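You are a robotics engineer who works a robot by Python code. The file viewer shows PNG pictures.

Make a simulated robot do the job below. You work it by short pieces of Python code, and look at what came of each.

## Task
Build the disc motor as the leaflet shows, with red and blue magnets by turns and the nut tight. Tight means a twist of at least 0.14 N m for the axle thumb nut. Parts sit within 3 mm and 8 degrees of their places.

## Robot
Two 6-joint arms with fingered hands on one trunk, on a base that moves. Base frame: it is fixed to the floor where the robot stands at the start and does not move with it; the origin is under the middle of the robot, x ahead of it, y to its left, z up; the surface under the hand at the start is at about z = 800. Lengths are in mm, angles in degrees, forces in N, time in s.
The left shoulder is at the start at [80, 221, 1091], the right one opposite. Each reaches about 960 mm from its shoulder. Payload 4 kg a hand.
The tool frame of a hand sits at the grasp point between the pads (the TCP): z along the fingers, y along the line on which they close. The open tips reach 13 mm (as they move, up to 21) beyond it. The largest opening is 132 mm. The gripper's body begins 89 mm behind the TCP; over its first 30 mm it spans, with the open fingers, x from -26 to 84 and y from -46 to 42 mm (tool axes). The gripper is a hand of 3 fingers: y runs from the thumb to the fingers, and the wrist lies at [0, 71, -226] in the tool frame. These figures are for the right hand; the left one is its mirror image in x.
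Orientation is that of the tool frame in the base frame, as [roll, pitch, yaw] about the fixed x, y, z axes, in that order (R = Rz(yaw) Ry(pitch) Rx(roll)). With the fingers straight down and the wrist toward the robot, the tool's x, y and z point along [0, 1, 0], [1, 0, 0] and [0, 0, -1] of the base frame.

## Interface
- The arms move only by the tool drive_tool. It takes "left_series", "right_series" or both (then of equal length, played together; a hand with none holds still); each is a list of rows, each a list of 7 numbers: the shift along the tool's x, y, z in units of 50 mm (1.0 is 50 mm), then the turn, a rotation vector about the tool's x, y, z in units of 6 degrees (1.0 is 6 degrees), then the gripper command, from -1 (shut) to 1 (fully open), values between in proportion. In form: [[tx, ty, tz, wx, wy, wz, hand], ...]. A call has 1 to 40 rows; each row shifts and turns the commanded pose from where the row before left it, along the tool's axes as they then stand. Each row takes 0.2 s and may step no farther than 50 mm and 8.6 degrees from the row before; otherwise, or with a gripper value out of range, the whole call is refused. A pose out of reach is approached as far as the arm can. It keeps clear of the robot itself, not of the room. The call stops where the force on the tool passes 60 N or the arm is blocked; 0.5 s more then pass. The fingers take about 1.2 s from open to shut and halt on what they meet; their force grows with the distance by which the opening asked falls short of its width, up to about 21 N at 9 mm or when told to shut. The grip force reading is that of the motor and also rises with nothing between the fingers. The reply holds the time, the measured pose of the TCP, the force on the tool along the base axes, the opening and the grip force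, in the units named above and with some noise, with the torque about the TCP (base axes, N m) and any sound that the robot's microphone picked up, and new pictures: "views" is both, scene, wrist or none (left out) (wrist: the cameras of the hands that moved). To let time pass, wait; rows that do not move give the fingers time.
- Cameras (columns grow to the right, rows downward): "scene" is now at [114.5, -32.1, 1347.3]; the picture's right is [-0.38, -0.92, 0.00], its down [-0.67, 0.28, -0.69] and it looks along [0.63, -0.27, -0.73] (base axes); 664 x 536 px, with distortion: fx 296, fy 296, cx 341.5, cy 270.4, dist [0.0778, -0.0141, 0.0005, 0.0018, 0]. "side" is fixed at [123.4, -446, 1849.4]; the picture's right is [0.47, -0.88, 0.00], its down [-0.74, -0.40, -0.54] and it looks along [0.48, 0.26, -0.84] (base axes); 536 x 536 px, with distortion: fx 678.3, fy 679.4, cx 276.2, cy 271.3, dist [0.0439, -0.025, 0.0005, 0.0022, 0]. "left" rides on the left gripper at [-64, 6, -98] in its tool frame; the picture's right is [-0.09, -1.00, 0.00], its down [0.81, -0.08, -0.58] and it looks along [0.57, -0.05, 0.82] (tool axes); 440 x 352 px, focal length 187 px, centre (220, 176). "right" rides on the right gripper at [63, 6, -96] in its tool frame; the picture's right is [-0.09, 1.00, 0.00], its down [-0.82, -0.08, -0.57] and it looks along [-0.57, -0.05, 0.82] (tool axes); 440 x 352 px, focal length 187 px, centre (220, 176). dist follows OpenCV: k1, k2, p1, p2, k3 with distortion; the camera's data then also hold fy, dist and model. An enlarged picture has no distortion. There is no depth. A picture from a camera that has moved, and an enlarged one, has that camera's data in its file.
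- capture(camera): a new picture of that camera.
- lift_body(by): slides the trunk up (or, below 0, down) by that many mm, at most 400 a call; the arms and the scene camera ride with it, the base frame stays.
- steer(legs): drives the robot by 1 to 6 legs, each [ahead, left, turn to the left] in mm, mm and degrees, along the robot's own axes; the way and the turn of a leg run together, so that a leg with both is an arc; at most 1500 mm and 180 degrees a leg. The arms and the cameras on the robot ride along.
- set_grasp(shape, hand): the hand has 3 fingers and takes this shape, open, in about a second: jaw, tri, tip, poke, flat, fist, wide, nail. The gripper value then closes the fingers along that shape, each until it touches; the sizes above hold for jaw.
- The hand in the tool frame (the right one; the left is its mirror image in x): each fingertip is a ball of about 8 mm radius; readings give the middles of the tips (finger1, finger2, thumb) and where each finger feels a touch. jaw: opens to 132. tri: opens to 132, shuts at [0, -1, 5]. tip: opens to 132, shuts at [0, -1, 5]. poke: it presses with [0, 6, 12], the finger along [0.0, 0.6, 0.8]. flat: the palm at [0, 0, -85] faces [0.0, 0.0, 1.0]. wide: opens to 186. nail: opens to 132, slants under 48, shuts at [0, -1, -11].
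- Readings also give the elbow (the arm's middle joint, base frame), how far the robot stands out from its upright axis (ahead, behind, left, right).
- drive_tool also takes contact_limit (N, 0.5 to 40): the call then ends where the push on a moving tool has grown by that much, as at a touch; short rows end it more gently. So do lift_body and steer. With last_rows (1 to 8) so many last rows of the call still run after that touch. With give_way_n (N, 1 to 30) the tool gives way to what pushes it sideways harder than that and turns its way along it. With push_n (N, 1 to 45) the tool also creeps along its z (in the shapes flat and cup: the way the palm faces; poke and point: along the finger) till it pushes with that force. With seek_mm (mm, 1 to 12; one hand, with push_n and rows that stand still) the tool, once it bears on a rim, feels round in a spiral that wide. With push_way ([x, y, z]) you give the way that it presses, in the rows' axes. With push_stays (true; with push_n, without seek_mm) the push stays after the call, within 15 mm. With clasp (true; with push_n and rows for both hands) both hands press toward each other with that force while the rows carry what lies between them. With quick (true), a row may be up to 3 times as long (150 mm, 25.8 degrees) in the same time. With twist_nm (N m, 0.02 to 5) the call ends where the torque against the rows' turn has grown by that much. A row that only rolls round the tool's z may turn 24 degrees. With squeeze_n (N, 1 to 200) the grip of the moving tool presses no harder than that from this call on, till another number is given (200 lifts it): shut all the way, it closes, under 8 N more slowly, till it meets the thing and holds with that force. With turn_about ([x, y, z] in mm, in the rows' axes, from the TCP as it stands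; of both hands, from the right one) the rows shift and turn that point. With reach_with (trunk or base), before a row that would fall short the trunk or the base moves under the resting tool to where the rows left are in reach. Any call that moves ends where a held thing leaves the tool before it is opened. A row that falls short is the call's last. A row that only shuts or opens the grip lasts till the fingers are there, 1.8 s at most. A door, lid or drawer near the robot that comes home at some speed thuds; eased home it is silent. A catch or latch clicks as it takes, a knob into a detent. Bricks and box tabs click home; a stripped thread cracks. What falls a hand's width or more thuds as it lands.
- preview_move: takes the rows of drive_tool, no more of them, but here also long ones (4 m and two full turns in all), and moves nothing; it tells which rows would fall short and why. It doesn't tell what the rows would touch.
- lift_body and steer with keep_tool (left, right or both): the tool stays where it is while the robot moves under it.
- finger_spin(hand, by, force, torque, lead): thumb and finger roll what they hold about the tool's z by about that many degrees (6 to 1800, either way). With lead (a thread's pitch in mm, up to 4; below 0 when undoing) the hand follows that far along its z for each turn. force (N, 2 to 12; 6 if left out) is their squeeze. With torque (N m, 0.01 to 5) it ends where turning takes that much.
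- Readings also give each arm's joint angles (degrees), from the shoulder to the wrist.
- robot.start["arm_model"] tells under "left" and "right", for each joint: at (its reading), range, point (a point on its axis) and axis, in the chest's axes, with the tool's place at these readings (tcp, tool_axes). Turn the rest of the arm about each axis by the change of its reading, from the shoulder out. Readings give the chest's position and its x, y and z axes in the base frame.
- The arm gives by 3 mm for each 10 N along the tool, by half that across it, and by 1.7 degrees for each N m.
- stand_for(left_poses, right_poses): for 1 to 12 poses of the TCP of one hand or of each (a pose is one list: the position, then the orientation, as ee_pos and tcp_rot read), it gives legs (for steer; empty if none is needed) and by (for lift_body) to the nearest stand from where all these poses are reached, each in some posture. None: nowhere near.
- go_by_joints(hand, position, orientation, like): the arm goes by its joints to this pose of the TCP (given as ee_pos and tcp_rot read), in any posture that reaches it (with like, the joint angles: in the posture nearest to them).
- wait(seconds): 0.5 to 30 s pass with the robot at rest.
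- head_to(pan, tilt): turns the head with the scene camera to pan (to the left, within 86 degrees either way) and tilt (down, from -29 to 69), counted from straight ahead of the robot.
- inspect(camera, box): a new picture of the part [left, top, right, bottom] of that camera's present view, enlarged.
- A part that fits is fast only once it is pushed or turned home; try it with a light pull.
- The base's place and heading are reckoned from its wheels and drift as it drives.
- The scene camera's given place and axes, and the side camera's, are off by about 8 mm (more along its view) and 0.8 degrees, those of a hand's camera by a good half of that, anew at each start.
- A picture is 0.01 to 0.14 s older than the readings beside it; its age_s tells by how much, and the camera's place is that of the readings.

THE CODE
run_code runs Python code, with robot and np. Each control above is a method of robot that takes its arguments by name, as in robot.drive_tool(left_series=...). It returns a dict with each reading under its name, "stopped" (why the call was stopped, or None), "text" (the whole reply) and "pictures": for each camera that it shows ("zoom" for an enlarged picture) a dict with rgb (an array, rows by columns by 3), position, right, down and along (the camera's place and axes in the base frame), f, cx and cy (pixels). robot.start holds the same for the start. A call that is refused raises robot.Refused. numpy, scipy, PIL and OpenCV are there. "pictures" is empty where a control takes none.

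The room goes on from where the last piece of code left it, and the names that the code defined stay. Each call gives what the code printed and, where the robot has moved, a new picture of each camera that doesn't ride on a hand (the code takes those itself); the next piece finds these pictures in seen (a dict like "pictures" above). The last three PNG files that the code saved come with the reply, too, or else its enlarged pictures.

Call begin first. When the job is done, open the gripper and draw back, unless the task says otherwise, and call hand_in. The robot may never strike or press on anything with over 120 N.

Request:
begin()

```text
The code runs in /workdir/runs/start0.
clock: 0.0
left_ee_pos: [533.4, 685.7, 687.0]
left_tcp_rot: [159.2, -20.1, 93.7]
left_ft_force: [0.1, -0.6, 0.4]
left_moment: [0.0, 0.03, 0.01]
left_grip_width: 132.0
left_finger_force: 0.0
left_shape: jaw
left_fingertips: [[-11.7, 73.7, 4.4], [11.6, 74.4, 5.3], [0.0, -75.4, 4.4]]
left_joint angles: [41.0, 36.5, 0.0, 76.4, -29.9, -113.7, -45.9]
left_elbow: [272.6, 385.4, 810.2]
right_ee_pos: [256.2, -223.4, 1145.0]
right_tcp_rot: [-180.0, 0.2, 90.0]
right_ft_force: [0.3, 0.5, 1.1]
right_moment: [0.0, 0.03, 0.0]
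right_grip_width: 131.9
right_finger_force: 0.0
right_shape: jaw
right_fingertips: [[11.6, 74.0, 4.7], [-12.3, 74.2, 4.8], [0.5, -74.9, 4.5]]
right_joint angles: [0.7, 78.6, 0.0, 130.3, 0.5, 111.2, -0.4]
right_elbow: [451.9, -226.7, 1054.1]
trunk travel left (down, up): [-344.0, 496.0]
robot x, y, heading: [0.7, 0.8, -0.2]
stands out: [616.0, 290.0, 706.0, 292.0]
chest position: [3.6, 1.4, 1092.4]
chest axes: [[1.0, 0.0, -0.0029], [0.0, 1.0, -0.001], [0.0029, 0.001, 1.0]]
head pan, tilt: [-22.6, 46.5]
at 0 s; pictures: scene, side
```

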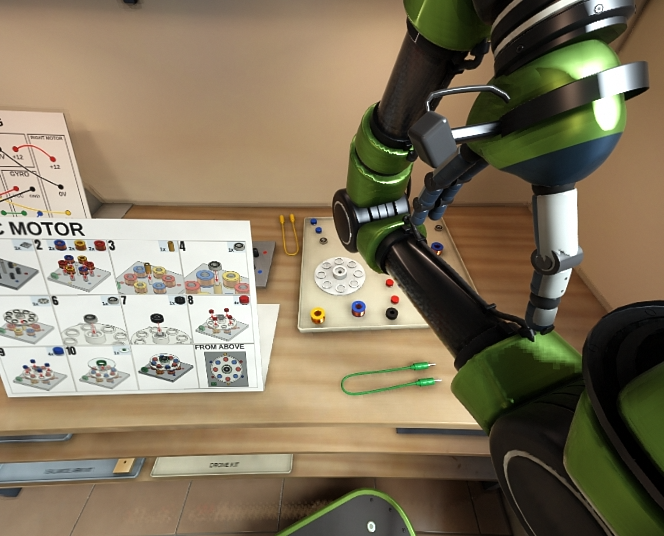

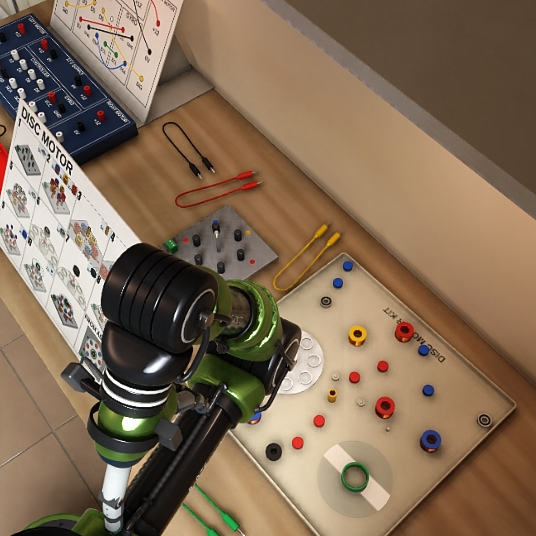

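```python
print(robot.start.keys())
print(robot.start['arm_model'])
r=robot.head_to(pan=15,tilt=45)
print(r['text'])
for k,v in r['pictures']['scene'].items():
    if k!='rgb': print(k,v)
```

```text
dict_keys(['stopped', 'text', 'clock', 'left_ee_pos', 'left_tcp_rot', 'left_ft_force', 'left_moment', 'left_grip_width', 'left_finger_force', 'left_shape', 'left_fingertips', 'left_joint angles', 'left_elbow', 'right_ee_pos', 'right_tcp_rot', 'right_ft_force', 'right_moment', 'right_grip_width', 'right_finger_force', 'right_shape', 'right_fingertips', 'right_joint angles', 'right_elbow', 'trunk travel left (down, up)', 'robot x, y, heading', 'stands out', 'chest position', 'chest axes', 'head pan, tilt', 'pictures', 'arm_model'])
{'left': {'at': [40.99, 36.53, 0.0, 76.38, -29.92, -113.67, -45.92], 'range': [[-107.0, 107.0], [-66.0, 124.0], [0.0, 0.0], [2.0, 147.0], [-164.0, 164.0], [-115.0, 115.0], [-172.0, 172.0]], 'point': [[76.5, 219.6, 104.2], [76.8, 219.7, 0.6], [127.6, 263.7, -89.6], [269.1, 386.4, -277.4], [356.4, 462.2, -269.4], [517.8, 602.6, -178.3], [493.8, 624.0, -240.5]], 'axis': [[-0.0029, -0.001, 1.0], [0.6559, -0.7549, 0.0011], [0.0, 0.0, 0.0], [0.6559, -0.7549, 0.0011], [-0.6942, -0.6037, -0.3919], [0.7164, -0.5264, -0.4579], [0.343, -0.3058, 0.8882]], 'slides': [False, False, False, False, False, False, False], 'tcp': [528.1, 685.1, -399.6], 'tool_axes': [[-0.0619, 0.9361, 0.3463], [0.9385, -0.0635, 0.3394], [0.3397, 0.346, -0.8746]]}, 'right': {'at': [0.74, 78.58, 0.0, 130.29, 0.51, 111.24, -0.39], 'range': [[-107.0, 107.0], [-66.0, 124.0], [0.0, 0.0], [2.0, 147.0], [-164.0, 164.0], [-115.0, 115.0], [-172.0, 172.0]], 'point': [[76.5, -222.1, 103.7], [76.8, -222.0, 0.1], [187.2, -223.4, -21.8], [452.0, -226.8, -35.9], [432.1, -226.7, 78.3], [319.2, -225.4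, 281.6], [274.5, -225.4, 227.8]], 'axis': [[0.0029, 0.001, -1.0], [-0.013, -0.9999, -0.0011], [0.0, 0.0, 0.0], [-0.013, -0.9999, -0.0011], [-0.4853, 0.0054, 0.8744], [-0.0052, -1.0, 0.0032], [-0.6392, 0.0008, -0.769]], 'slides': [False, False, False, False, False, False, False], 'tcp': [249.6, -225.2, 55.7], 'tool_axes': [[0.0, 1.0, 0.0011], [1.0, 0.0, 0.0047], [0.0047, 0.0011, -1.0]]}}
clock: 1.4
left_ee_pos: [533.2, 685.6, 687.2]
left_tcp_rot: [159.2, -20.1, 93.7]
left_ft_force: [-0.7, 0.4, -0.5]
left_moment: [-0.01, 0.01, 0.03]
left_grip_width: 132.0
left_finger_force: 0.1
left_shape: jaw
left_fingertips: [[-11.7, 73.7, 4.4], [11.6, 74.4, 5.3], [0.0, -75.4, 4.4]]
left_joint angles: [41.0, 36.6, 0.0, 76.4, -29.9, -113.8, -46.0]
left_elbow: [271.8, 385.5, 811.8]
right_ee_pos: [255.7, -223.7, 1144.8]
right_tcp_rot: [-180.0, 0.2, 90.0]
right_ft_force: [-0.2, -1.2, 0.2]
right_moment: [0.01, 0.03, 0.03]
right_grip_width: 131.9
right_finger_force: 0.0
right_shape: jaw
right_fingertips: [[11.6, 74.0, 4.7], [-12.3, 74.2, 4.8], [0.5, -74.9, 4.5]]
right_joint angles: [0.8, 78.5, 0.0, 130.4, 0.6, 111.1, -0.4]
right_elbow: [451.9, -226.7, 1054.1]
trunk travel left (down, up): [-344.0, 496.0]
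robot x, y, heading: [0.7, 0.8, -0.2]
stands out: [615.0, 290.0, 706.0, 292.0]
chest position: [3.6, 1.5, 1092.4]
chest axes: [[1.0, 0.0, -0.0029], [0.0, 1.0, -0.0011], [0.0029, 0.0011, 1.0]]
head pan, tilt: [14.9, 45.1]
position [ 119.5   24.2 1349.4]
right [ 2.572e-01 -9.663e-01  3.000e-04]
down [-0.6864 -0.1829 -0.7039]
along [ 0.6803  0.1809 -0.7103]
f 296.0
cx 341.5
cy 270.4
fy 296.0
dist [ 0.0778 -0.0141  0.0005  0.0018  0.    ]
model radial
age_s 0.037
at 1 s; pictures: scene, side
```

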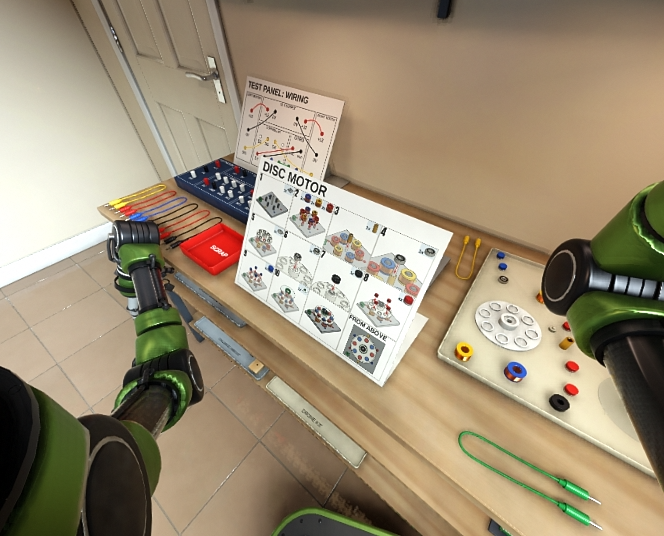

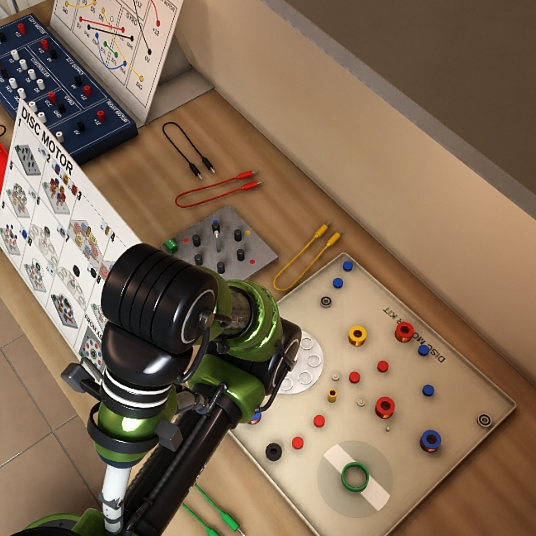

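```python
from PIL import Image
def save(p,name,scale=1):
    im=Image.fromarray(p['rgb'] if isinstance(p,dict) else p)
    if scale!=1: im=im.resize((int(im.width*scale),int(im.height*scale)),Image.LANCZOS)
    im.save(name)
def zoom(cam,box,name=None):
    r=robot.inspect(camera=cam,box=box)
    p=r['pictures']['zoom']
    if name: save(p,name)
    return p
p=zoom('scene',[230,150,460,390],'a.png'); print(p['rgb'].shape,{k:v for k,v in p.items() if k!='rgb'})
p=zoom('scene',[240,160,350,270],'b.png')
p=zoom('scene',[320,200,450,320],'c.png')
```

```text
(536, 664, 3) {'position': array([ 119.5,   24.2, 1349.4]), 'right': array([ 2.572e-01, -9.663e-01,  3.000e-04]), 'down': array([-0.6864, -0.1829, -0.7039]), 'along': array([ 0.6803,  0.1809, -0.7103]), 'f': 669.4, 'cx': 324.7, 'cy': 269.0, 'age_s': 0.037}
at 1 s; pictures: a.png, b.png, c.png
```

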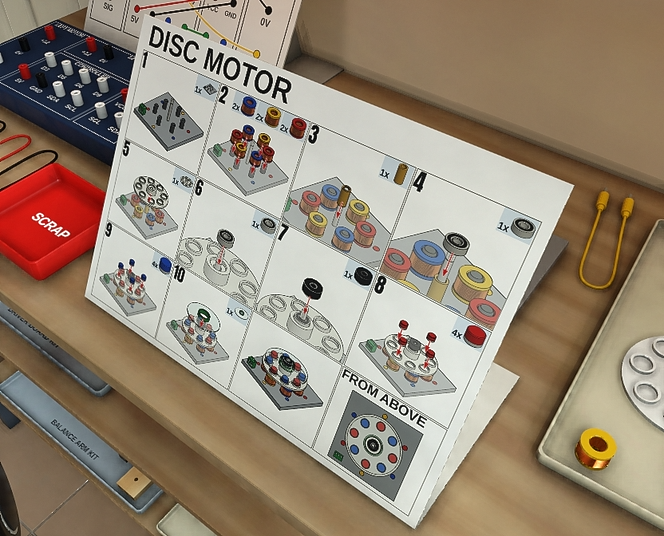

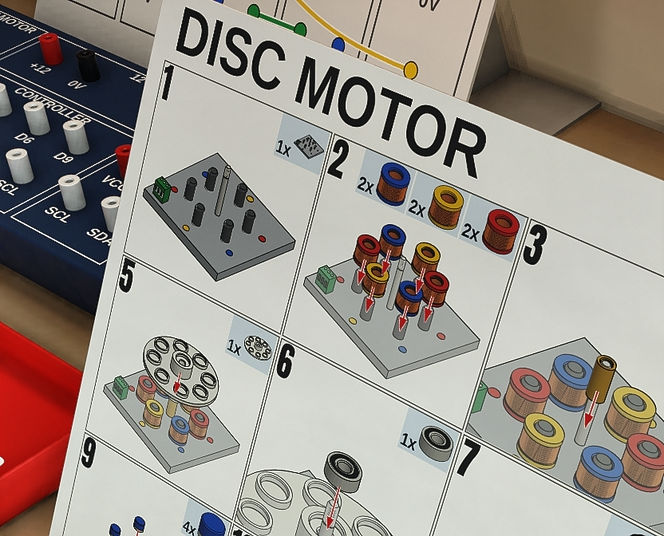

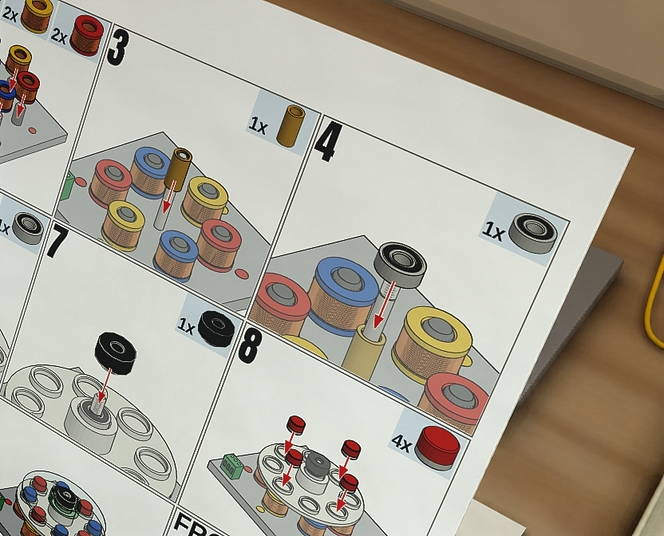

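```python
p=zoom('scene',[235,215,325,305],'a.png')
p=zoom('scene',[235,255,335,335],'b.png')
p=zoom('scene',[300,280,410,385],'c.png')
```

```text
at 1 s; pictures: a.png, b.png, c.png
```

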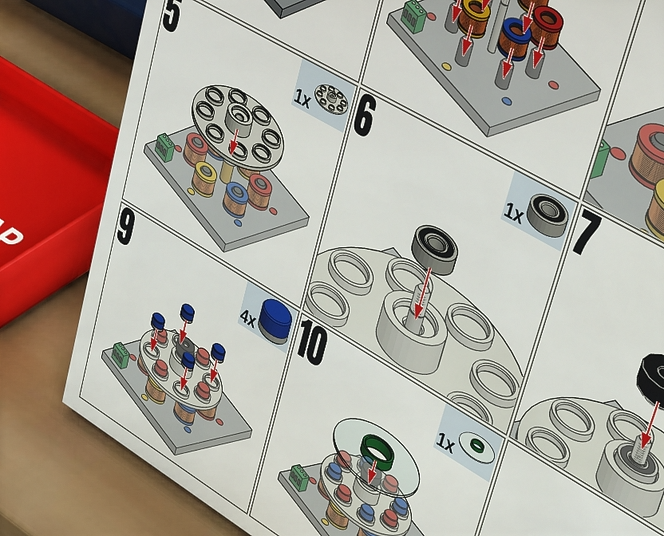

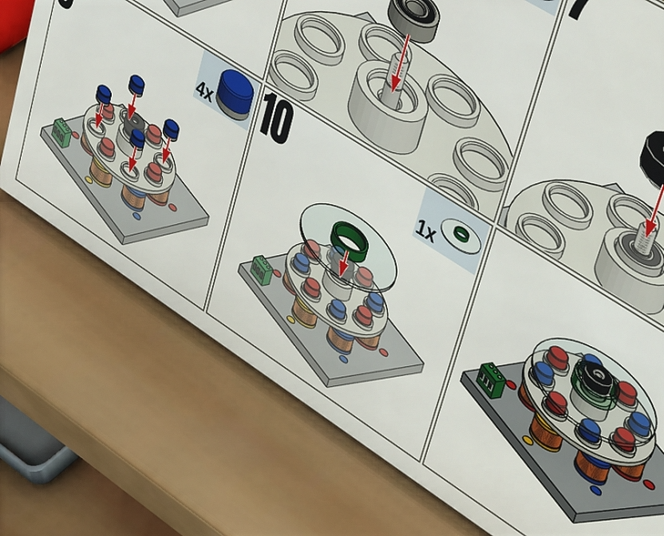

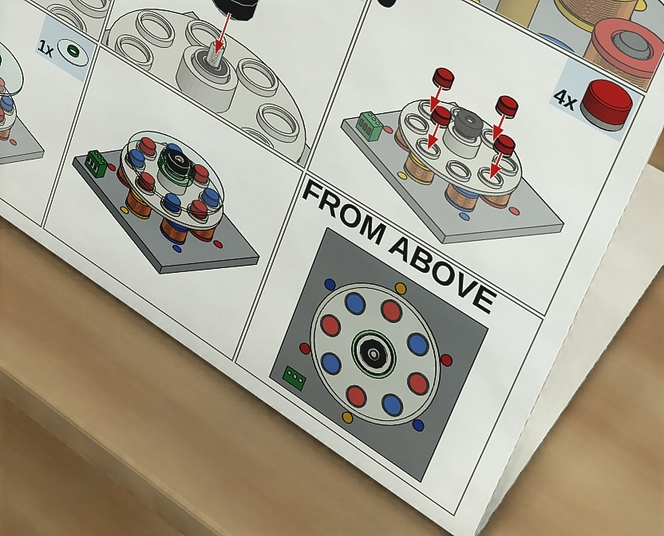

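```python
p=zoom('side',[150,180,300,330],'a.png')
p=zoom('side',[270,240,450,420],'b.png')
p=zoom('side',[240,360,420,536],'c.png')
print(seen['side'].keys(), {k:v for k,v in seen['side'].items() if k!='rgb'})
```

```text
dict_keys(['position', 'right', 'down', 'along', 'f', 'cx', 'cy', 'fy', 'dist', 'model', 'age_s', 'rgb']) {'position': array([ 123.4, -446. , 1849.4]), 'right': array([ 0.472 , -0.8816,  0.    ]), 'down': array([-0.741 , -0.3967, -0.5418]), 'along': array([ 0.4777,  0.2558, -0.8405]), 'f': 678.3, 'cx': 276.2, 'cy': 271.3, 'fy': 679.4, 'dist': array([ 0.0439, -0.025 ,  0.0005,  0.0022,  0.    ]), 'model': 'radial', 'age_s': 0.08}
at 1 s; pictures: a.png, b.png, c.png
```

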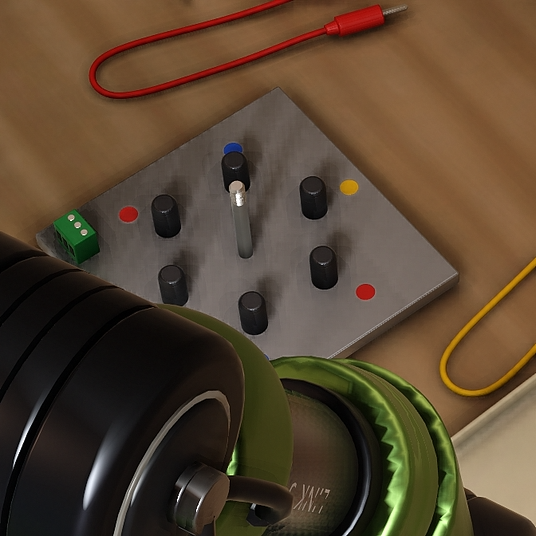

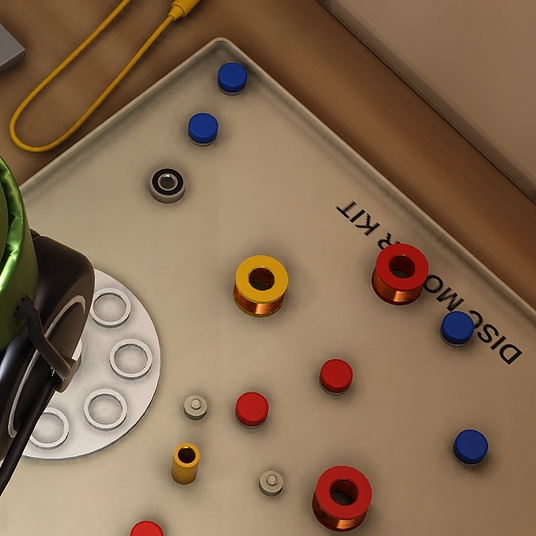

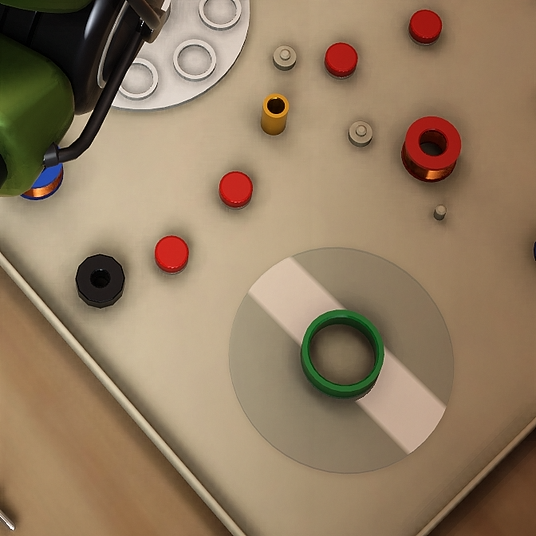

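```python
import cv2, time
from scipy.spatial.transform import Rotation as Ro
np.set_printoptions(precision=2,suppress=True,linewidth=160)
def Kd(p):
    K=np.array([[p['f'],0,p['cx']],[0,p.get('fy',p['f']),p['cy']],[0,0,1.]])
    return K,np.array(p.get('dist',np.zeros(5)),float)
def camR(p):
    R=np.array([p['right'],p['down'],p['along']],float).T
    U,_,V=np.linalg.svd(R); return U@V
def ray(p,uv):
    K,d=Kd(p)
    x=cv2.undistortPoints(np.array([[uv]],float),K,d)[0,0]
    v=camR(p)@np.array([x[0],x[1],1.]); return np.array(p['position'],float),v/np.linalg.norm(v)
def onz(p,uv,z):
    o,v=ray(p,uv); return o+v*(z-o[2])/v[2]
def proj(p,X):
    K,d=Kd(p); X=np.atleast_2d(np.array(X,float))
    Xc=(X-np.array(p['position']))@camR(p)
    return cv2.projectPoints(Xc,np.zeros(3),np.zeros(3),K,d)[0][:,0]
def tri(obs):
    A=np.zeros((3,3));b=np.zeros(3)
    rs=[ray(p,uv) for p,uv in obs]
    for o,v in rs:
        M=np.eye(3)-np.outer(v,v);A+=M;b+=M@o
    X=np.linalg.solve(A,b)
    return X,[float(np.linalg.norm((np.eye(3)-np.outer(v,v))@(X-o))) for o,v in rs]
S=seen['side'];C=seen['scene']
for n,uv in dict(plate=(218,250),trayc=(345,254),trayc2=(517,404),cover=(355,479),nut=(274,452),rotor=(294,362),leafTL=(20,100)).items():
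    print(n,onz(S,uv,800))
for n,uv in dict(leafBL=(235,282),leafBR=(383,386),leafbackR=(428,318),nut=(559,402),rotor=(508,325),edge1=(98,210),edge2=(480,520),tray1=(438,353),tray2=(493,249),wall=(440,215),wall2=(540,255)).items():
    print(n,onz(C,uv,800))
S0=robot.start['pictures']['side'];C0=robot.start['pictures']['scene']
print('nut',tri([(S,(274,451)),(C,(559,401)),(C0,(391,312))]))
print('blue',tri([(S,(348,265)),(C,(500,255)),(C0,(313,221))]))
print('leafTL',tri([(S,(20,99)),(C,(262,155))]))
print('leafTR',tri([(C0,(251,221)),(C,(452,234))]))
```

```text
plate [710.09  -7.81 800.  ]
trayc [ 814.38 -221.91  800.  ]
trayc2 [ 678.62 -591.62  800.  ]
cover [ 443.66 -411.09  800.  ]
nut [ 421.6  -282.22  800.  ]
rotor [ 573.18 -239.3   800.  ]
leafTL [847.24 576.57 800.  ]
leafBL [537.91 410.52 800.  ]
leafBR [372.16  11.33 800.  ]
leafbackR [550.69 -61.19 800.  ]
nut [ 429.77 -287.81  800.  ]
rotor [ 577.81 -226.02  800.  ]
edge1 [706.37 965.13 800.  ]
edge2 [ 226.06 -144.88  800.  ]
tray1 [468.55 -84.94 800.  ]
tray2 [ 833.34 -217.35  800.  ]
wall [964.33 -73.25 800.  ]
wall2 [ 837.76 -331.49  800.  ]
nut (array([ 423.36, -281.51,  810.54]), [3.5645889219691886, 2.01138453897893, 2.086798399981796])
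blue (array([ 799.75, -231.55,  805.52]), [9.341612833709728, 4.058694310484614, 5.307950667254882])
leafTL (array([ 669.03,  333.57, 1066.66]), [11.055359749414075, 11.0553597494138])
leafTR (array([ 516.27,  -46.47, 1060.81]), [0.10746330323933957, 0.10746330323920768])
at 1 s; pictures: none, as the robot has not moved
```

```python
r=robot.head_to(pan=-80,tilt=45); P1=r['pictures']['scene']; save(P1,'a.png')
r=robot.head_to(pan=70,tilt=50); P2=r['pictures']['scene']; save(P2,'b.png')
r=robot.head_to(pan=-10,tilt=68); P3=r['pictures']['scene']
```

```text
at 8 s; pictures: scene, side, a.png, b.png
```

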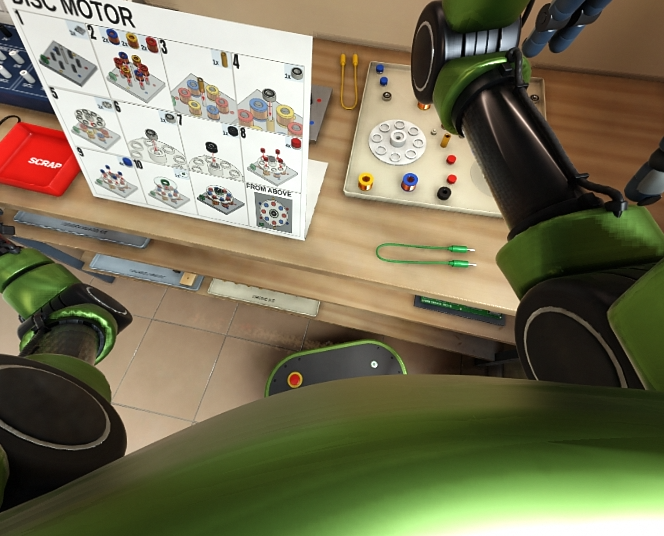

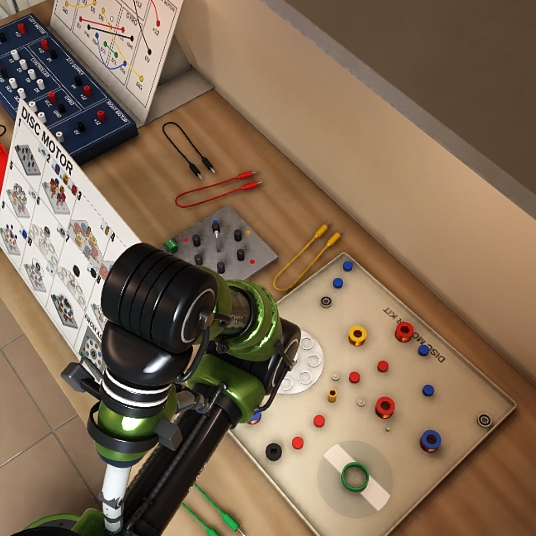

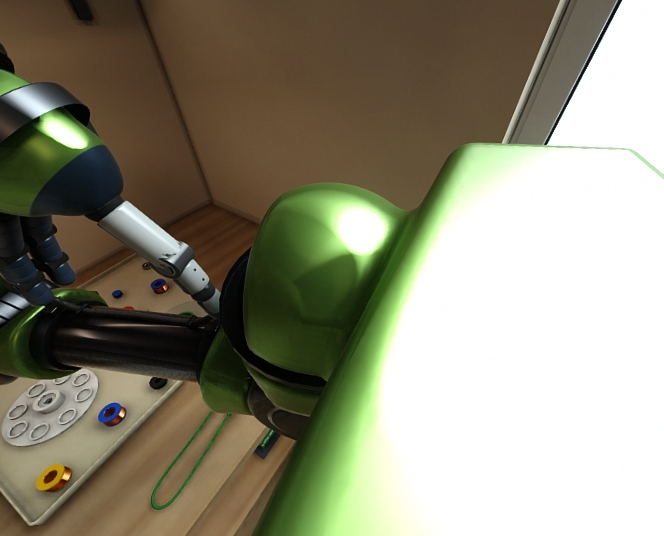

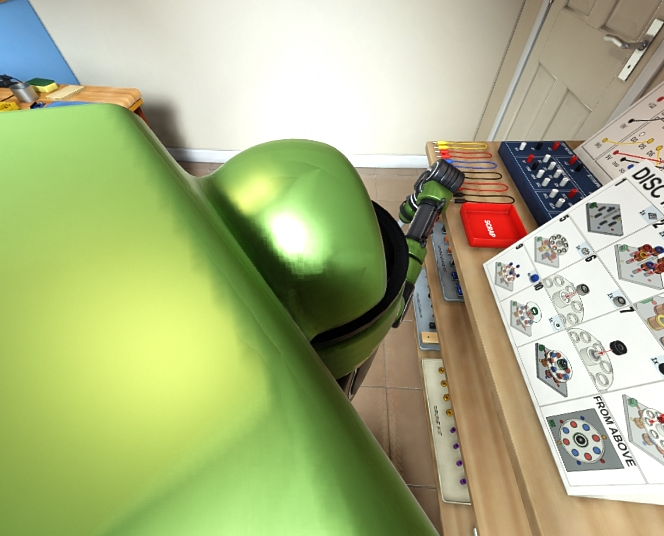

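```python
from scipy.optimize import least_squares
AM=robot.start['arm_model']
def fk(hand,q):
    m=AM[hand]; R=np.eye(3); t=np.zeros(3); pts=[]
    for i in range(7):
        p=np.array(m['point'][i]);a=np.array(m['axis'][i])
        pts.append(R@p+t)
        if i==2: continue
        Ri=Ro.from_rotvec(a/np.linalg.norm(a)*np.radians(q[i]-m['at'][i])).as_matrix()
        t=t+R@(p-Ri@p); R=R@Ri
    return R@np.array(m['tcp'])+t, R@np.array(m['tool_axes']).T, np.array(pts)
idx=[0,1,3,4,5,6]
def ik(hand,P,Rt,q0):
    rg=np.array(AM[hand]['range'])[idx]
    def f(x):
        q=np.zeros(7);q[idx]=x
        p,R,_=fk(hand,q)
        return np.r_[p-P,200*Ro.from_matrix(R@Rt.T).as_rotvec()]
    s=least_squares(f,np.clip(np.array(q0,float)[idx],rg[:,0]+.1,rg[:,1]-.1),bounds=(rg[:,0],rg[:,1]),max_nfev=60)
    q=np.zeros(7);q[idx]=s.x
    return q,np.linalg.norm(s.fun)
def Rdown(yaw): return Ro.from_euler('xyz',[180,0,yaw],degrees=True).as_matrix()
print(fk('right',AM['right']['at']))
print(fk('right',[0,0,0,2,0,0,0]))
print(fk('left',[0,0,0,2,0,0,0]))
print('corner',onz(P1,(212,202),800),onz(P1,(255,222),800),onz(P1,(100,265),800))
print('edge',onz(P3,(20,210),800),onz(P3,(300,276),800),onz(P3,(505,312),800), onz(P2,(427,143),800),onz(P2,(478,520),800))
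print('base front',onz(P3,(370,342),300))
```

```text
(array([ 249.6, -225.2,   55.7]), array([[ 0.,  1.,  0.],
       [ 1.,  0.,  0.],
       [ 0.,  0., -1.]]), array([[  76.5, -222.1,  103.7],
       [  76.8, -222. ,    0.1],
       [ 187.2, -223.4,  -21.8],
       [ 452. , -226.8,  -35.9],
       [ 432.1, -226.7,   78.3],
       [ 319.2, -225.4,  281.6],
       [ 274.5, -225.4,  227.8]]))
(array([ 189.81, -221.02, -932.71]), array([[ 0.  ,  0.74,  0.67],
       [ 1.  , -0.  ,  0.  ],
       [ 0.  ,  0.67, -0.74]]), array([[  76.5 , -222.1 ,  103.7 ],
       [  76.8 , -222.  ,    0.1 ],
       [  77.2 , -221.87, -112.46],
       [ 115.81, -221.57, -374.83],
       [  81.95, -221.48, -485.69],
       [  90.79, -221.18, -718.07],
       [  93.43, -221.16, -787.97]]))
(array([ 189.8 ,  220.63, -932.14]), array([[ 0.  ,  0.74,  0.67],
       [ 1.  , -0.  ,  0.  ],
       [ 0.  ,  0.67, -0.74]]), array([[  76.5 ,  219.6 ,  104.2 ],
       [  76.8 ,  219.7 ,    0.6 ],
       [  77.12,  219.81, -111.88],
       [ 115.84,  220.11, -374.27],
       [  82.06,  220.18, -485.13],
       [  90.81,  220.43, -717.47],
       [  93.45,  220.49, -787.44]]))
corner [ 625.99 -866.77  800.  ] [ 445.81 -787.61  800.  ] [ 756.89 -535.5   800.  ]
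edge [528.02 541.97 800.  ] [300.45  32.76 800.  ] [ 171.92 -313.73  800.  ] [713.35 967.94 800.  ] [239.04  30.24 800.  ]
base front [ 223.21 -130.63  300.  ]
at 8 s; pictures: none, as the robot has not moved
```

```python
th=np.radians(22.5); NV=np.array([np.cos(th),-np.sin(th),0]); TV=np.array([np.sin(th),np.cos(th),0]); ZV=np.array([0,0,1.])
def nt(X): X=np.array(X); return np.array([X@NV,X@TV,X[2]])
st=dict(r); G={'left':1.0,'right':1.0}
def upd(r):
    st.update({k:v for k,v in r.items() if k!='pictures'}); return r
def pose(h='right',s=None):
    s=s or st
    return np.array(s[h+'_ee_pos'],float),Ro.from_euler('xyz',s[h+'_tcp_rot'],degrees=True).as_matrix()
def mkrows(P0,R0,P1,R1,g,step=40,astep=7,n=None):
    rv=Ro.from_matrix(R0.T@R1).as_rotvec()
    if n is None: n=max(1,int(np.ceil(np.linalg.norm(P1-P0)/step)),int(np.ceil(np.degrees(np.linalg.norm(rv))/astep)))
    rows=[];R=R0
    for i in range(n):
        d=R.T@((P1-P0)/n)
        rows.append([*(d/50),*(np.degrees(rv)/n/6),g]); R=R@Ro.from_rotvec(rv/n).as_matrix()
    return [[float(x) for x in w] for w in rows]
def brief(r,h='right'):
    print('t',r['clock'],'pos',r[h+'_ee_pos'],'rot',r[h+'_tcp_rot'],'F',r[h+'_ft_force'],'M',r[h+'_moment'],'w',r[h+'_grip_width'],'gf',r[h+'_finger_force'],'stop',r['stopped'])
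    for l in r['text'].split('\n'):
        k=l.split(':')[0]
        if k not in st or 'touch' in k or 'sound' in k or 'hear' in k: print('   >',l)
def drive(rows,h='right',quiet=False,**kw):
    kw.setdefault('views','none')
    r=upd(robot.drive_tool(**{h+'_series':rows},**kw)); G[h]=rows[-1][6]
    if not quiet: brief(r,h)
    return r
def move(P=None,R=None,g=None,h='right',step=40,astep=7,quiet=False,**kw):
    P0,R0=pose(h); P=P0 if P is None else np.array(P,float); R=R0 if R is None else R; g=G[h] if g is None else g
    rows=mkrows(P0,R0,P,R,g,step,astep)
    while rows:
        r=drive(rows[:40],h,quiet,**kw); rows=rows[40:]
        if r['stopped']: break
    return r
def prev(P,R=None,h='right'):
    P0,R0=pose(h); R=R0 if R is None else R
    return robot.preview_move(**{h+'_series':mkrows(P0,R0,np.array(P,float),R,G[h],step=50,astep=8)[:40]})['text']
P0,R0=pose('left')
print(prev(P0-150*NV,h='left'))
print(prev(P0-150*NV-60*ZV,h='left'))
p=robot.capture(camera='left')['pictures']['left']; save(p,'a.png',1.5)
p=robot.capture(camera='right')['pictures']['right']; save(p,'b.png',1.5)
```

```text
every row is in reach
left fingertips at the last pose, as now bent (base frame): [[465.0, 729.0, 704.0], [463.0, 752.0, 712.0], [324.0, 749.0, 659.0]]
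every row is in reach
left fingertips at the last pose, as now bent (base frame): [[465.0, 729.0, 644.0], [463.0, 752.0, 653.0], [324.0, 750.0, 600.0]]
at 8 s; pictures: scene, side, a.png, b.png
```

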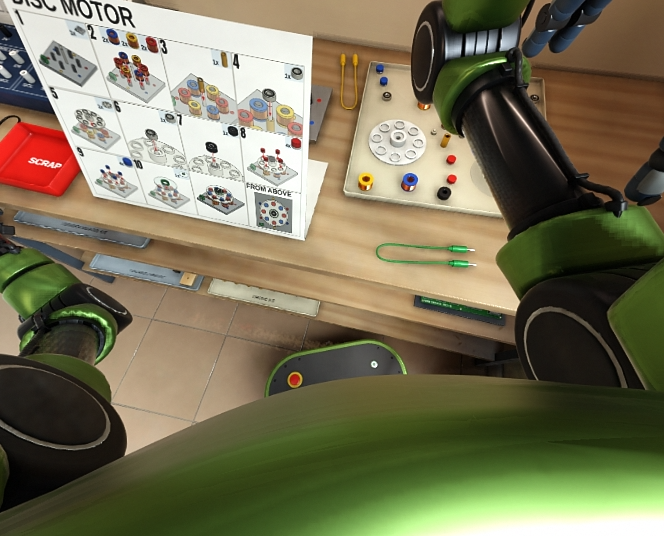

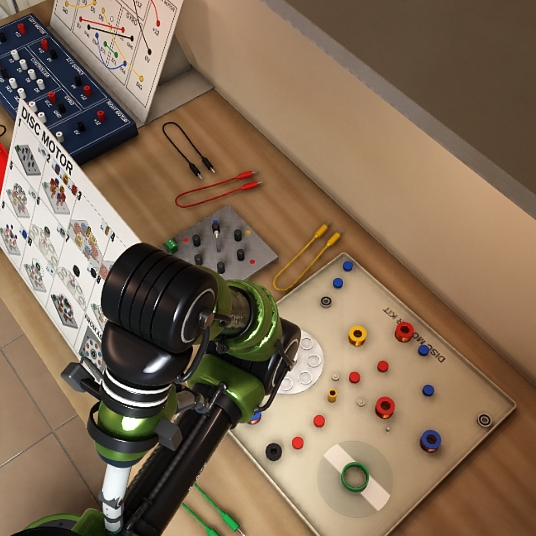

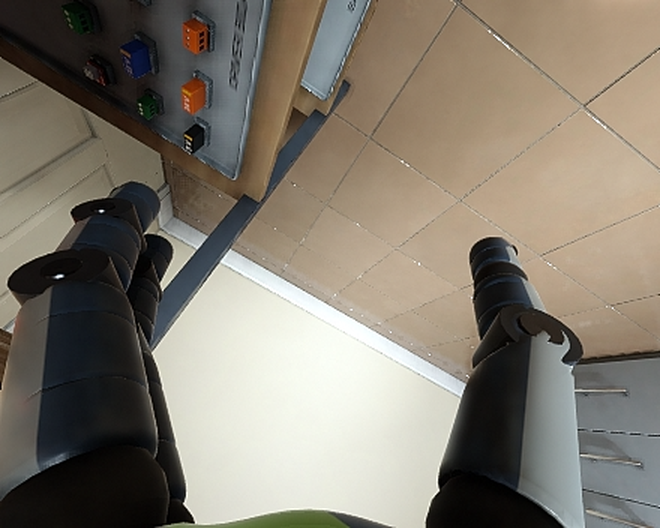

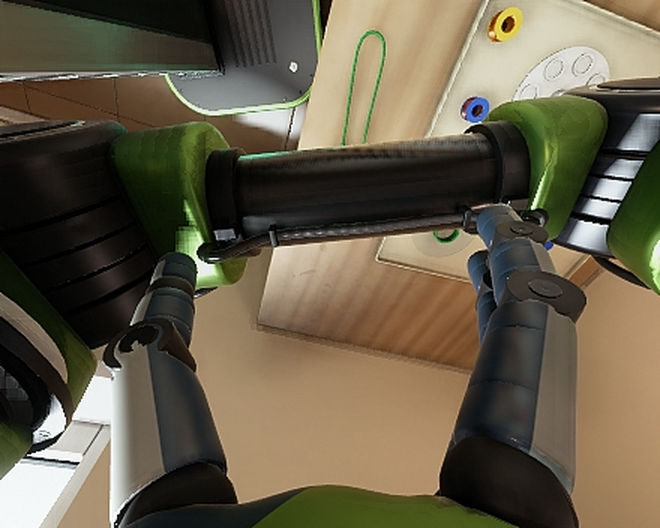

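```python
P0,R0=pose('left')
r=move(P0-200*NV-60*TV,h='left',step=25)
print(r['left_elbow'],r['left_joint angles'])
def segdist(a,b,c,d):
    s=np.linspace(0,1,40)[:,None]; A=a+(b-a)*s; B=c+(d-c)*s
    return np.linalg.norm(A[:,None]-B[None],axis=2).min()
LTR=np.array([516,-46,1062.]);LTL=np.array([669,333,1066.]);LBR=np.array([372,11,800.]);LKR=np.array([551,-61,800.])
def clear(pts):
    return [round(min(segdist(pts[i],pts[j],LTR,LTL),segdist(pts[i],pts[j],LTR,LBR))) for i,j in((1,3),(3,4),(4,5),(5,6))]
for zc in (1300,1400,1500):
  ch=np.array([3.6,1.4,zc])
  for yaw in (-150,-120,-90,-60,-30,0,30,60,90,120,150,180):
    out=[]
    for q0 in ([-10,40,0,70,0,-60,0],[-10,40,0,70,90,-60,0],[-10,40,0,70,-90,-60,0],[-10,40,0,70,0,90,0],[-10,40,0,70,60,90,90],[-10,40,0,70,-60,90,-90],[-10,40,0,70,0,90,160],[-10,40,0,70,0,90,-160]):
        q,e=ik('right',np.array([705,-10,830])-ch,Rdown(yaw),q0)
        if e<1 and not any(np.abs(q-o).max()<2 for o in out):
            out.append(q); pts=fk('right',q)[2]+ch
            print(zc,yaw,q.round(),'elbow',pts[3].round(),'clr',clear(pts))
```

```text
t 11.0 pos [323.4, 706.8, 686.3] rot [159.1, -20.0, 93.5] F [-0.4, -0.2, 0.2] M [-0.02, 0.01, -0.02] w 132.0 gf 0.1 stop None
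[161.5, 362.4, 751.2] [60.2, 19.5, 0.0, 104.4, -29.6, -114.8, -68.0]
1300 -150 [-25.  48.   0.  44. -40. -88. -96.] elbow [ 358.  -93. 1079.] clr [158, 43, 14, 106]
1300 -150 [-25.  48.   0.  44. 140.  88.  84.] elbow [ 358.  -93. 1079.] clr [158, 43, 14, 106]
1300 -120 [ -24.   40.    0.   59.  -32.  -75. -125.] elbow [ 329. -112. 1038.] clr [175, 62, 1, 92]
1300 -120 [-24.  40.   0.  59. 148.  75.  55.] elbow [ 329. -112. 1038.] clr [175, 62, 2, 92]
1300 -90 [ -21.   36.    0.   67.  -15.  -65. -158.] elbow [ 315. -132. 1018.] clr [190, 83, 21, 97]
1300 -60 [-17.  35.   0.  67.   9. -64. 166.] elbow [ 317. -147. 1016.] clr [197, 97, 48, 118]
1300 -30 [-14.  39.   0.  62.  29. -72. 132.] elbow [ 337. -155. 1032.] clr [192, 101, 69, 152]
1300 -30 [ -14.   39.    0.   62. -151.   72.  -48.] elbow [ 337. -156. 1032.] clr [192, 101, 70, 152]
1300 0 [-13.  46.   0.  48.  39. -85. 103.] elbow [ 369. -156. 1067.] clr [178, 94, 78, 182]
1300 0 [ -13.   46.    0.   48. -141.   85.  -77.] elbow [ 369. -156. 1067.] clr [178, 94, 78, 182]
1300 30 [-13.  60.   0.  20.  38. -94.  71.] elbow [ 417. -144. 1149.] clr [164, 82, 79, 192]
1300 30 [ -13.   60.    0.   20. -142.   94. -109.] elbow [ 417. -144. 1149.] clr [164, 82, 80, 192]
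1400 -120 [ -24.   43.    0.   37.  -37.  -59. -113.] elbow [ 341. -107. 1153.] clr [206, 91, 16, 92]
1400 -120 [-24.  43.   0.  37. 143.  59.  67.] elbow [ 341. -107. 1153.] clr [206, 91, 16, 92]
1400 -90 [ -21.   37.    0.   48.  -18.  -48. -152.] elbow [ 319. -130. 1123.] clr [221, 106, 9, 97]
1400 -90 [-21.  37.   0.  48. 162.  48.  28.] elbow [ 319. -130. 1123.] clr [221, 106, 10, 97]
1400 -60 [-17.  36.   0.  49.  11. -47. 162.] elbow [ 321. -146. 1120.] clr [225, 114, 38, 118]
1400 -30 [-14.  41.   0.  41.  34. -56. 122.] elbow [ 347. -153. 1142.] clr [216, 111, 64, 152]
1400 -30 [ -14.   41.    0.   41. -146.   56.  -58.] elbow [ 347. -153. 1142.] clr [216, 111, 64, 152]
at 11 s; pictures: scene, side
```

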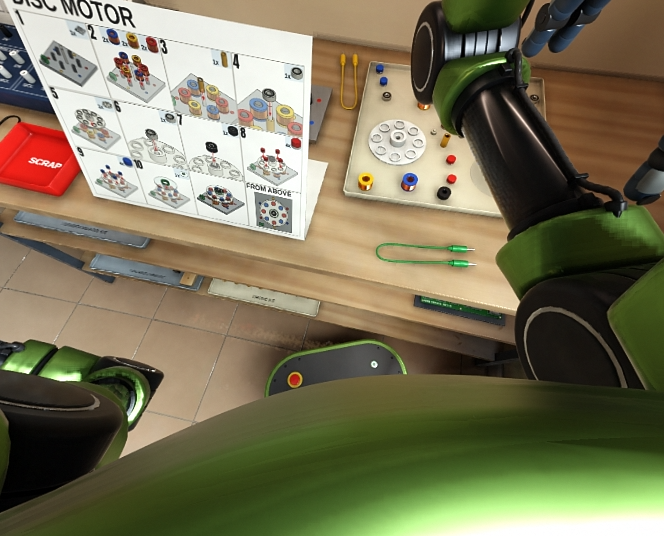

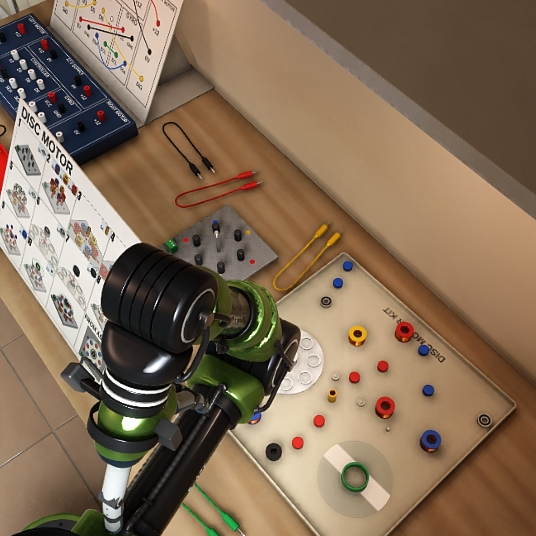

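```python
r=upd(robot.lift_body(by=300)); print(r['text'])
r=upd(robot.head_to(pan=-5,tilt=55)); P4=r['pictures']['scene']
```

```text
clock: 15.2
left_ee_pos: [323.5, 708.4, 986.7]
left_tcp_rot: [159.1, -20.0, 93.5]
left_ft_force: [0.0, 0.5, -0.5]
left_moment: [-0.02, -0.02, 0.0]
left_grip_width: 132.0
left_finger_force: 0.0
left_shape: jaw
left_fingertips: [[-11.7, 73.7, 4.4], [11.6, 74.4, 5.3], [0.0, -75.4, 4.4]]
left_joint angles: [60.3, 19.7, 0.0, 104.6, -29.7, -115.1, -68.3]
left_elbow: [161.6, 360.9, 1048.7]
right_ee_pos: [257.3, -222.2, 1443.8]
right_tcp_rot: [-180.0, 0.2, 90.0]
right_ft_force: [-1.0, 0.0, 0.6]
right_moment: [-0.01, -0.01, 0.02]
right_grip_width: 131.9
right_finger_force: 0.0
right_shape: jaw
right_fingertips: [[11.6, 74.0, 4.7], [-12.3, 74.2, 4.8], [0.5, -74.9, 4.5]]
right_joint angles: [0.7, 78.7, 0.0, 130.1, 0.5, 111.2, -0.3]
right_elbow: [456.5, -227.5, 1357.1]
trunk travel left (down, up): [-644.0, 196.0]
robot x, y, heading: [0.7, 0.8, -0.2]
stands out: [528.0, 290.0, 727.0, 292.0]
chest position: [2.6, 1.6, 1389.5]
chest axes: [[1.0, 0.0, -0.0023], [0.0, 1.0, -0.0011], [0.0023, 0.0011, 1.0]]
head pan, tilt: [-9.9, 68.0]
at 16 s; pictures: scene, side
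```

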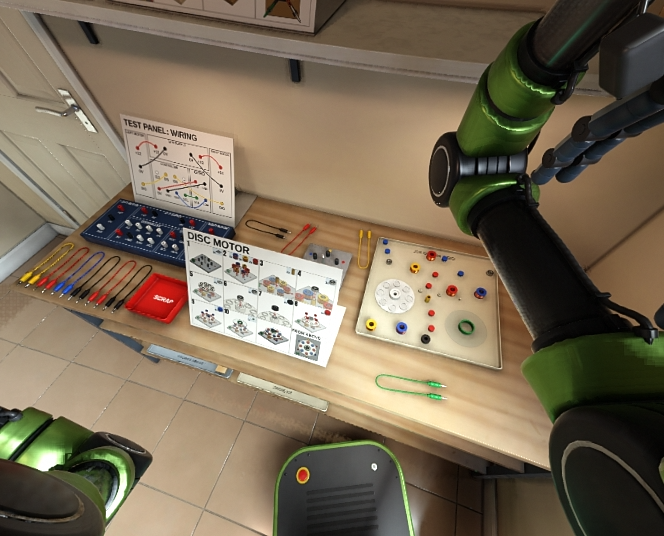

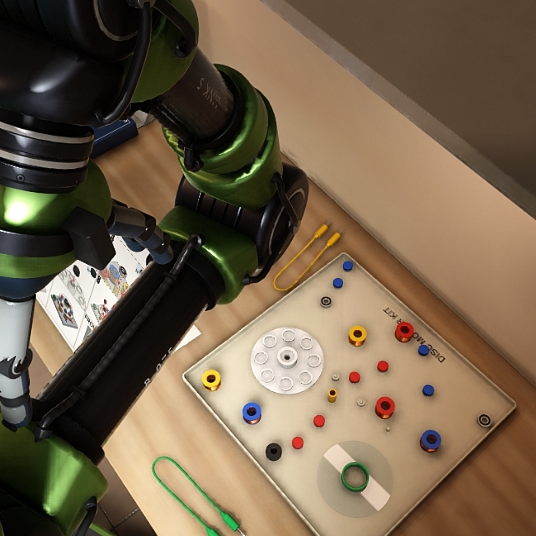

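```python
Z1=zoom('scene',[350,225,510,375],'a.png')
Z2=zoom('scene',[275,225,375,325],'b.png')
Z3=zoom('scene',[250,380,560,535],'c.png')
```

```text
at 16 s; pictures: a.png, b.png, c.png
```

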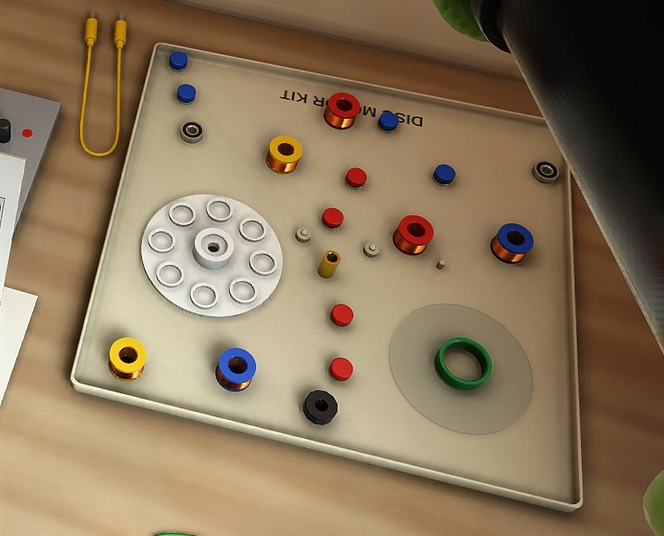

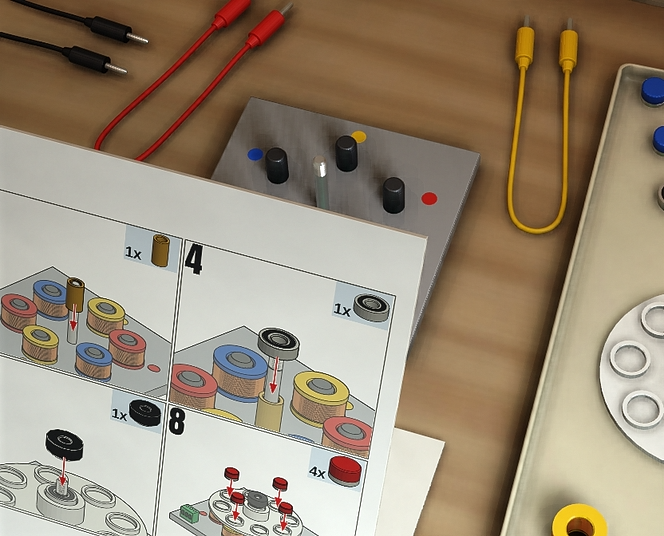

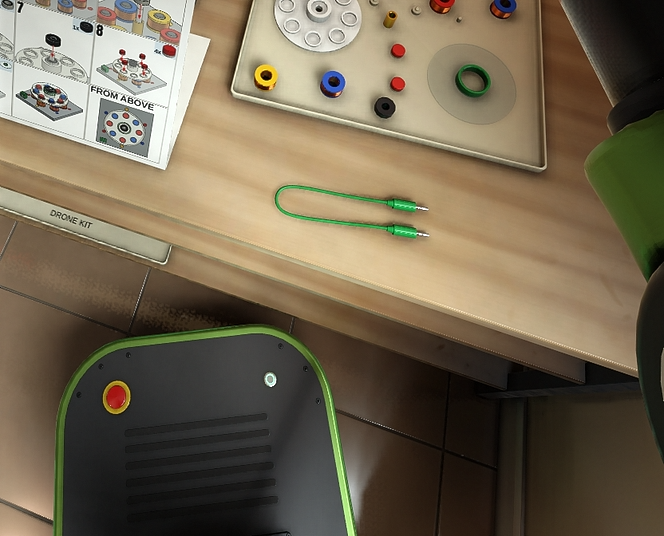

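```python
print('TR',tri([(C0,(251,221)),(C,(452,234)),(P3,(312,36)),(Z2,(427,237))]))
print('TL',tri([(C,(262,155)),(P4,(183,228))]))
print('BR',tri([(C0,(264,390)),(C,(383,386)),(P3,(305,239)),(P4,(326,366))]))
print('foot',tri([(C0,(279,305)),(C,(428,318)),(P3,(327,162)),(P4,(347,307))]))
print('button',tri([(P3,(295,380)),(P4,(303,475))]),tri([(P3,(374,364)),(P4,(374,466))]))
print('nut',tri([(C,(559,401)),(C0,(391,312)),(P3,(443,192)),(Z1,(321,404))]))
print('tray corner',tri([(C,(438,351)),(C0,(298,328)),(P3,(343,192)),(Z1,(72,381))]))
for uv in [(322,163),(277,155),(346,143),(394,184)]: print('post',onz(Z2,uv,835))
for uv in [(250,98),(481,153),(255,154),(358,136),(429,199)]: print('plate',onz(Z2,uv,812))
for uv in [(58,420),(100,352),(190,332),(255,325),(300,338),(328,385),(356,530),(56,530)]: X=onz(Z3,uv,300);print('base',X,nt(X))
print('drone',tri([(C0,(292,473)),(P3,(319,316)),(P4,(326,411))]))
print('desk corner', nt(onz(Z3,(636,374),800)), nt(onz(Z3,(5,170),800)))
```

```text
TR (array([ 504.81,  -44.61, 1070.66]), [1.9129592490232503, 1.3683262783264474, 2.306993222721503, 0.7916006327883705])
TL (array([ 661.16,  339.87, 1077.08]), [1.7039976442729712, 1.7039976442731992])
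BR (array([364.24,  12.6 , 817.66]), [3.0273162738042556, 0.8768281545633164, 2.0673093319404434, 1.5384037148166332])
foot (array([540.39, -58.89, 812.92]), [4.054621579325221, 0.3042400296888825, 3.2541465316240643, 2.9428492039387635])
button (array([149.52, 131.08, 296.81]), [0.1822746057540848, 0.18227460575412419]) (array([ 153.96, -132.06,  273.3 ]), [0.4075734548772559, 0.4075734548772095])
nut (array([ 418.85, -274.03,  822.81]), [1.1502239224386637, 1.1343294643160504, 2.4357948985053244, 0.6213436727392924])
tray corner (array([454.55, -77.94, 826.  ]), [2.181041443408571, 0.9102896618285461, 2.114836586574674, 0.19276650803792308])
post [733.16   0.96 835.  ]
post [742.1   29.13 835.  ]
post [747.97 -15.19 835.  ]
post [712.56 -43.17 835.  ]
plate [810.45  46.37 812.  ]
plate [ 750.22 -103.05  812.  ]
plate [762.36  44.43 812.  ]
plate [771.5  -23.73 812.  ]
plate [715.9  -65.68 812.  ]
base [126.28 228.28 300.  ] [ 29.31 259.23 300.  ]
base [217.29 158.8  300.  ] [139.98 229.86 300.  ]
base [233.7   0.3 300. ] [215.8   89.71 300.  ]
base [ 234.3  -115.63  300.  ] [260.71 -17.17 300.  ]
base [ 207.39 -191.8   300.  ] [265.   -97.83 300.  ]
base [ 134.61 -227.07  300.  ] [ 211.26 -158.27  300.  ]
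base [ -53.56 -232.69  300.  ] [  39.57 -235.48  300.  ]
base [-12.64 226.57 300.  ] [-98.38 204.49 300.  ]
drone (array([366.2 ,  35.13, 182.69]), [4.398182060921123, 5.769724839704835, 4.893920926326035])
desk corner [ 279.98 -397.75  800.  ] [273.81 347.22 800.  ]
at 16 s; pictures: none, as the robot has not moved
```

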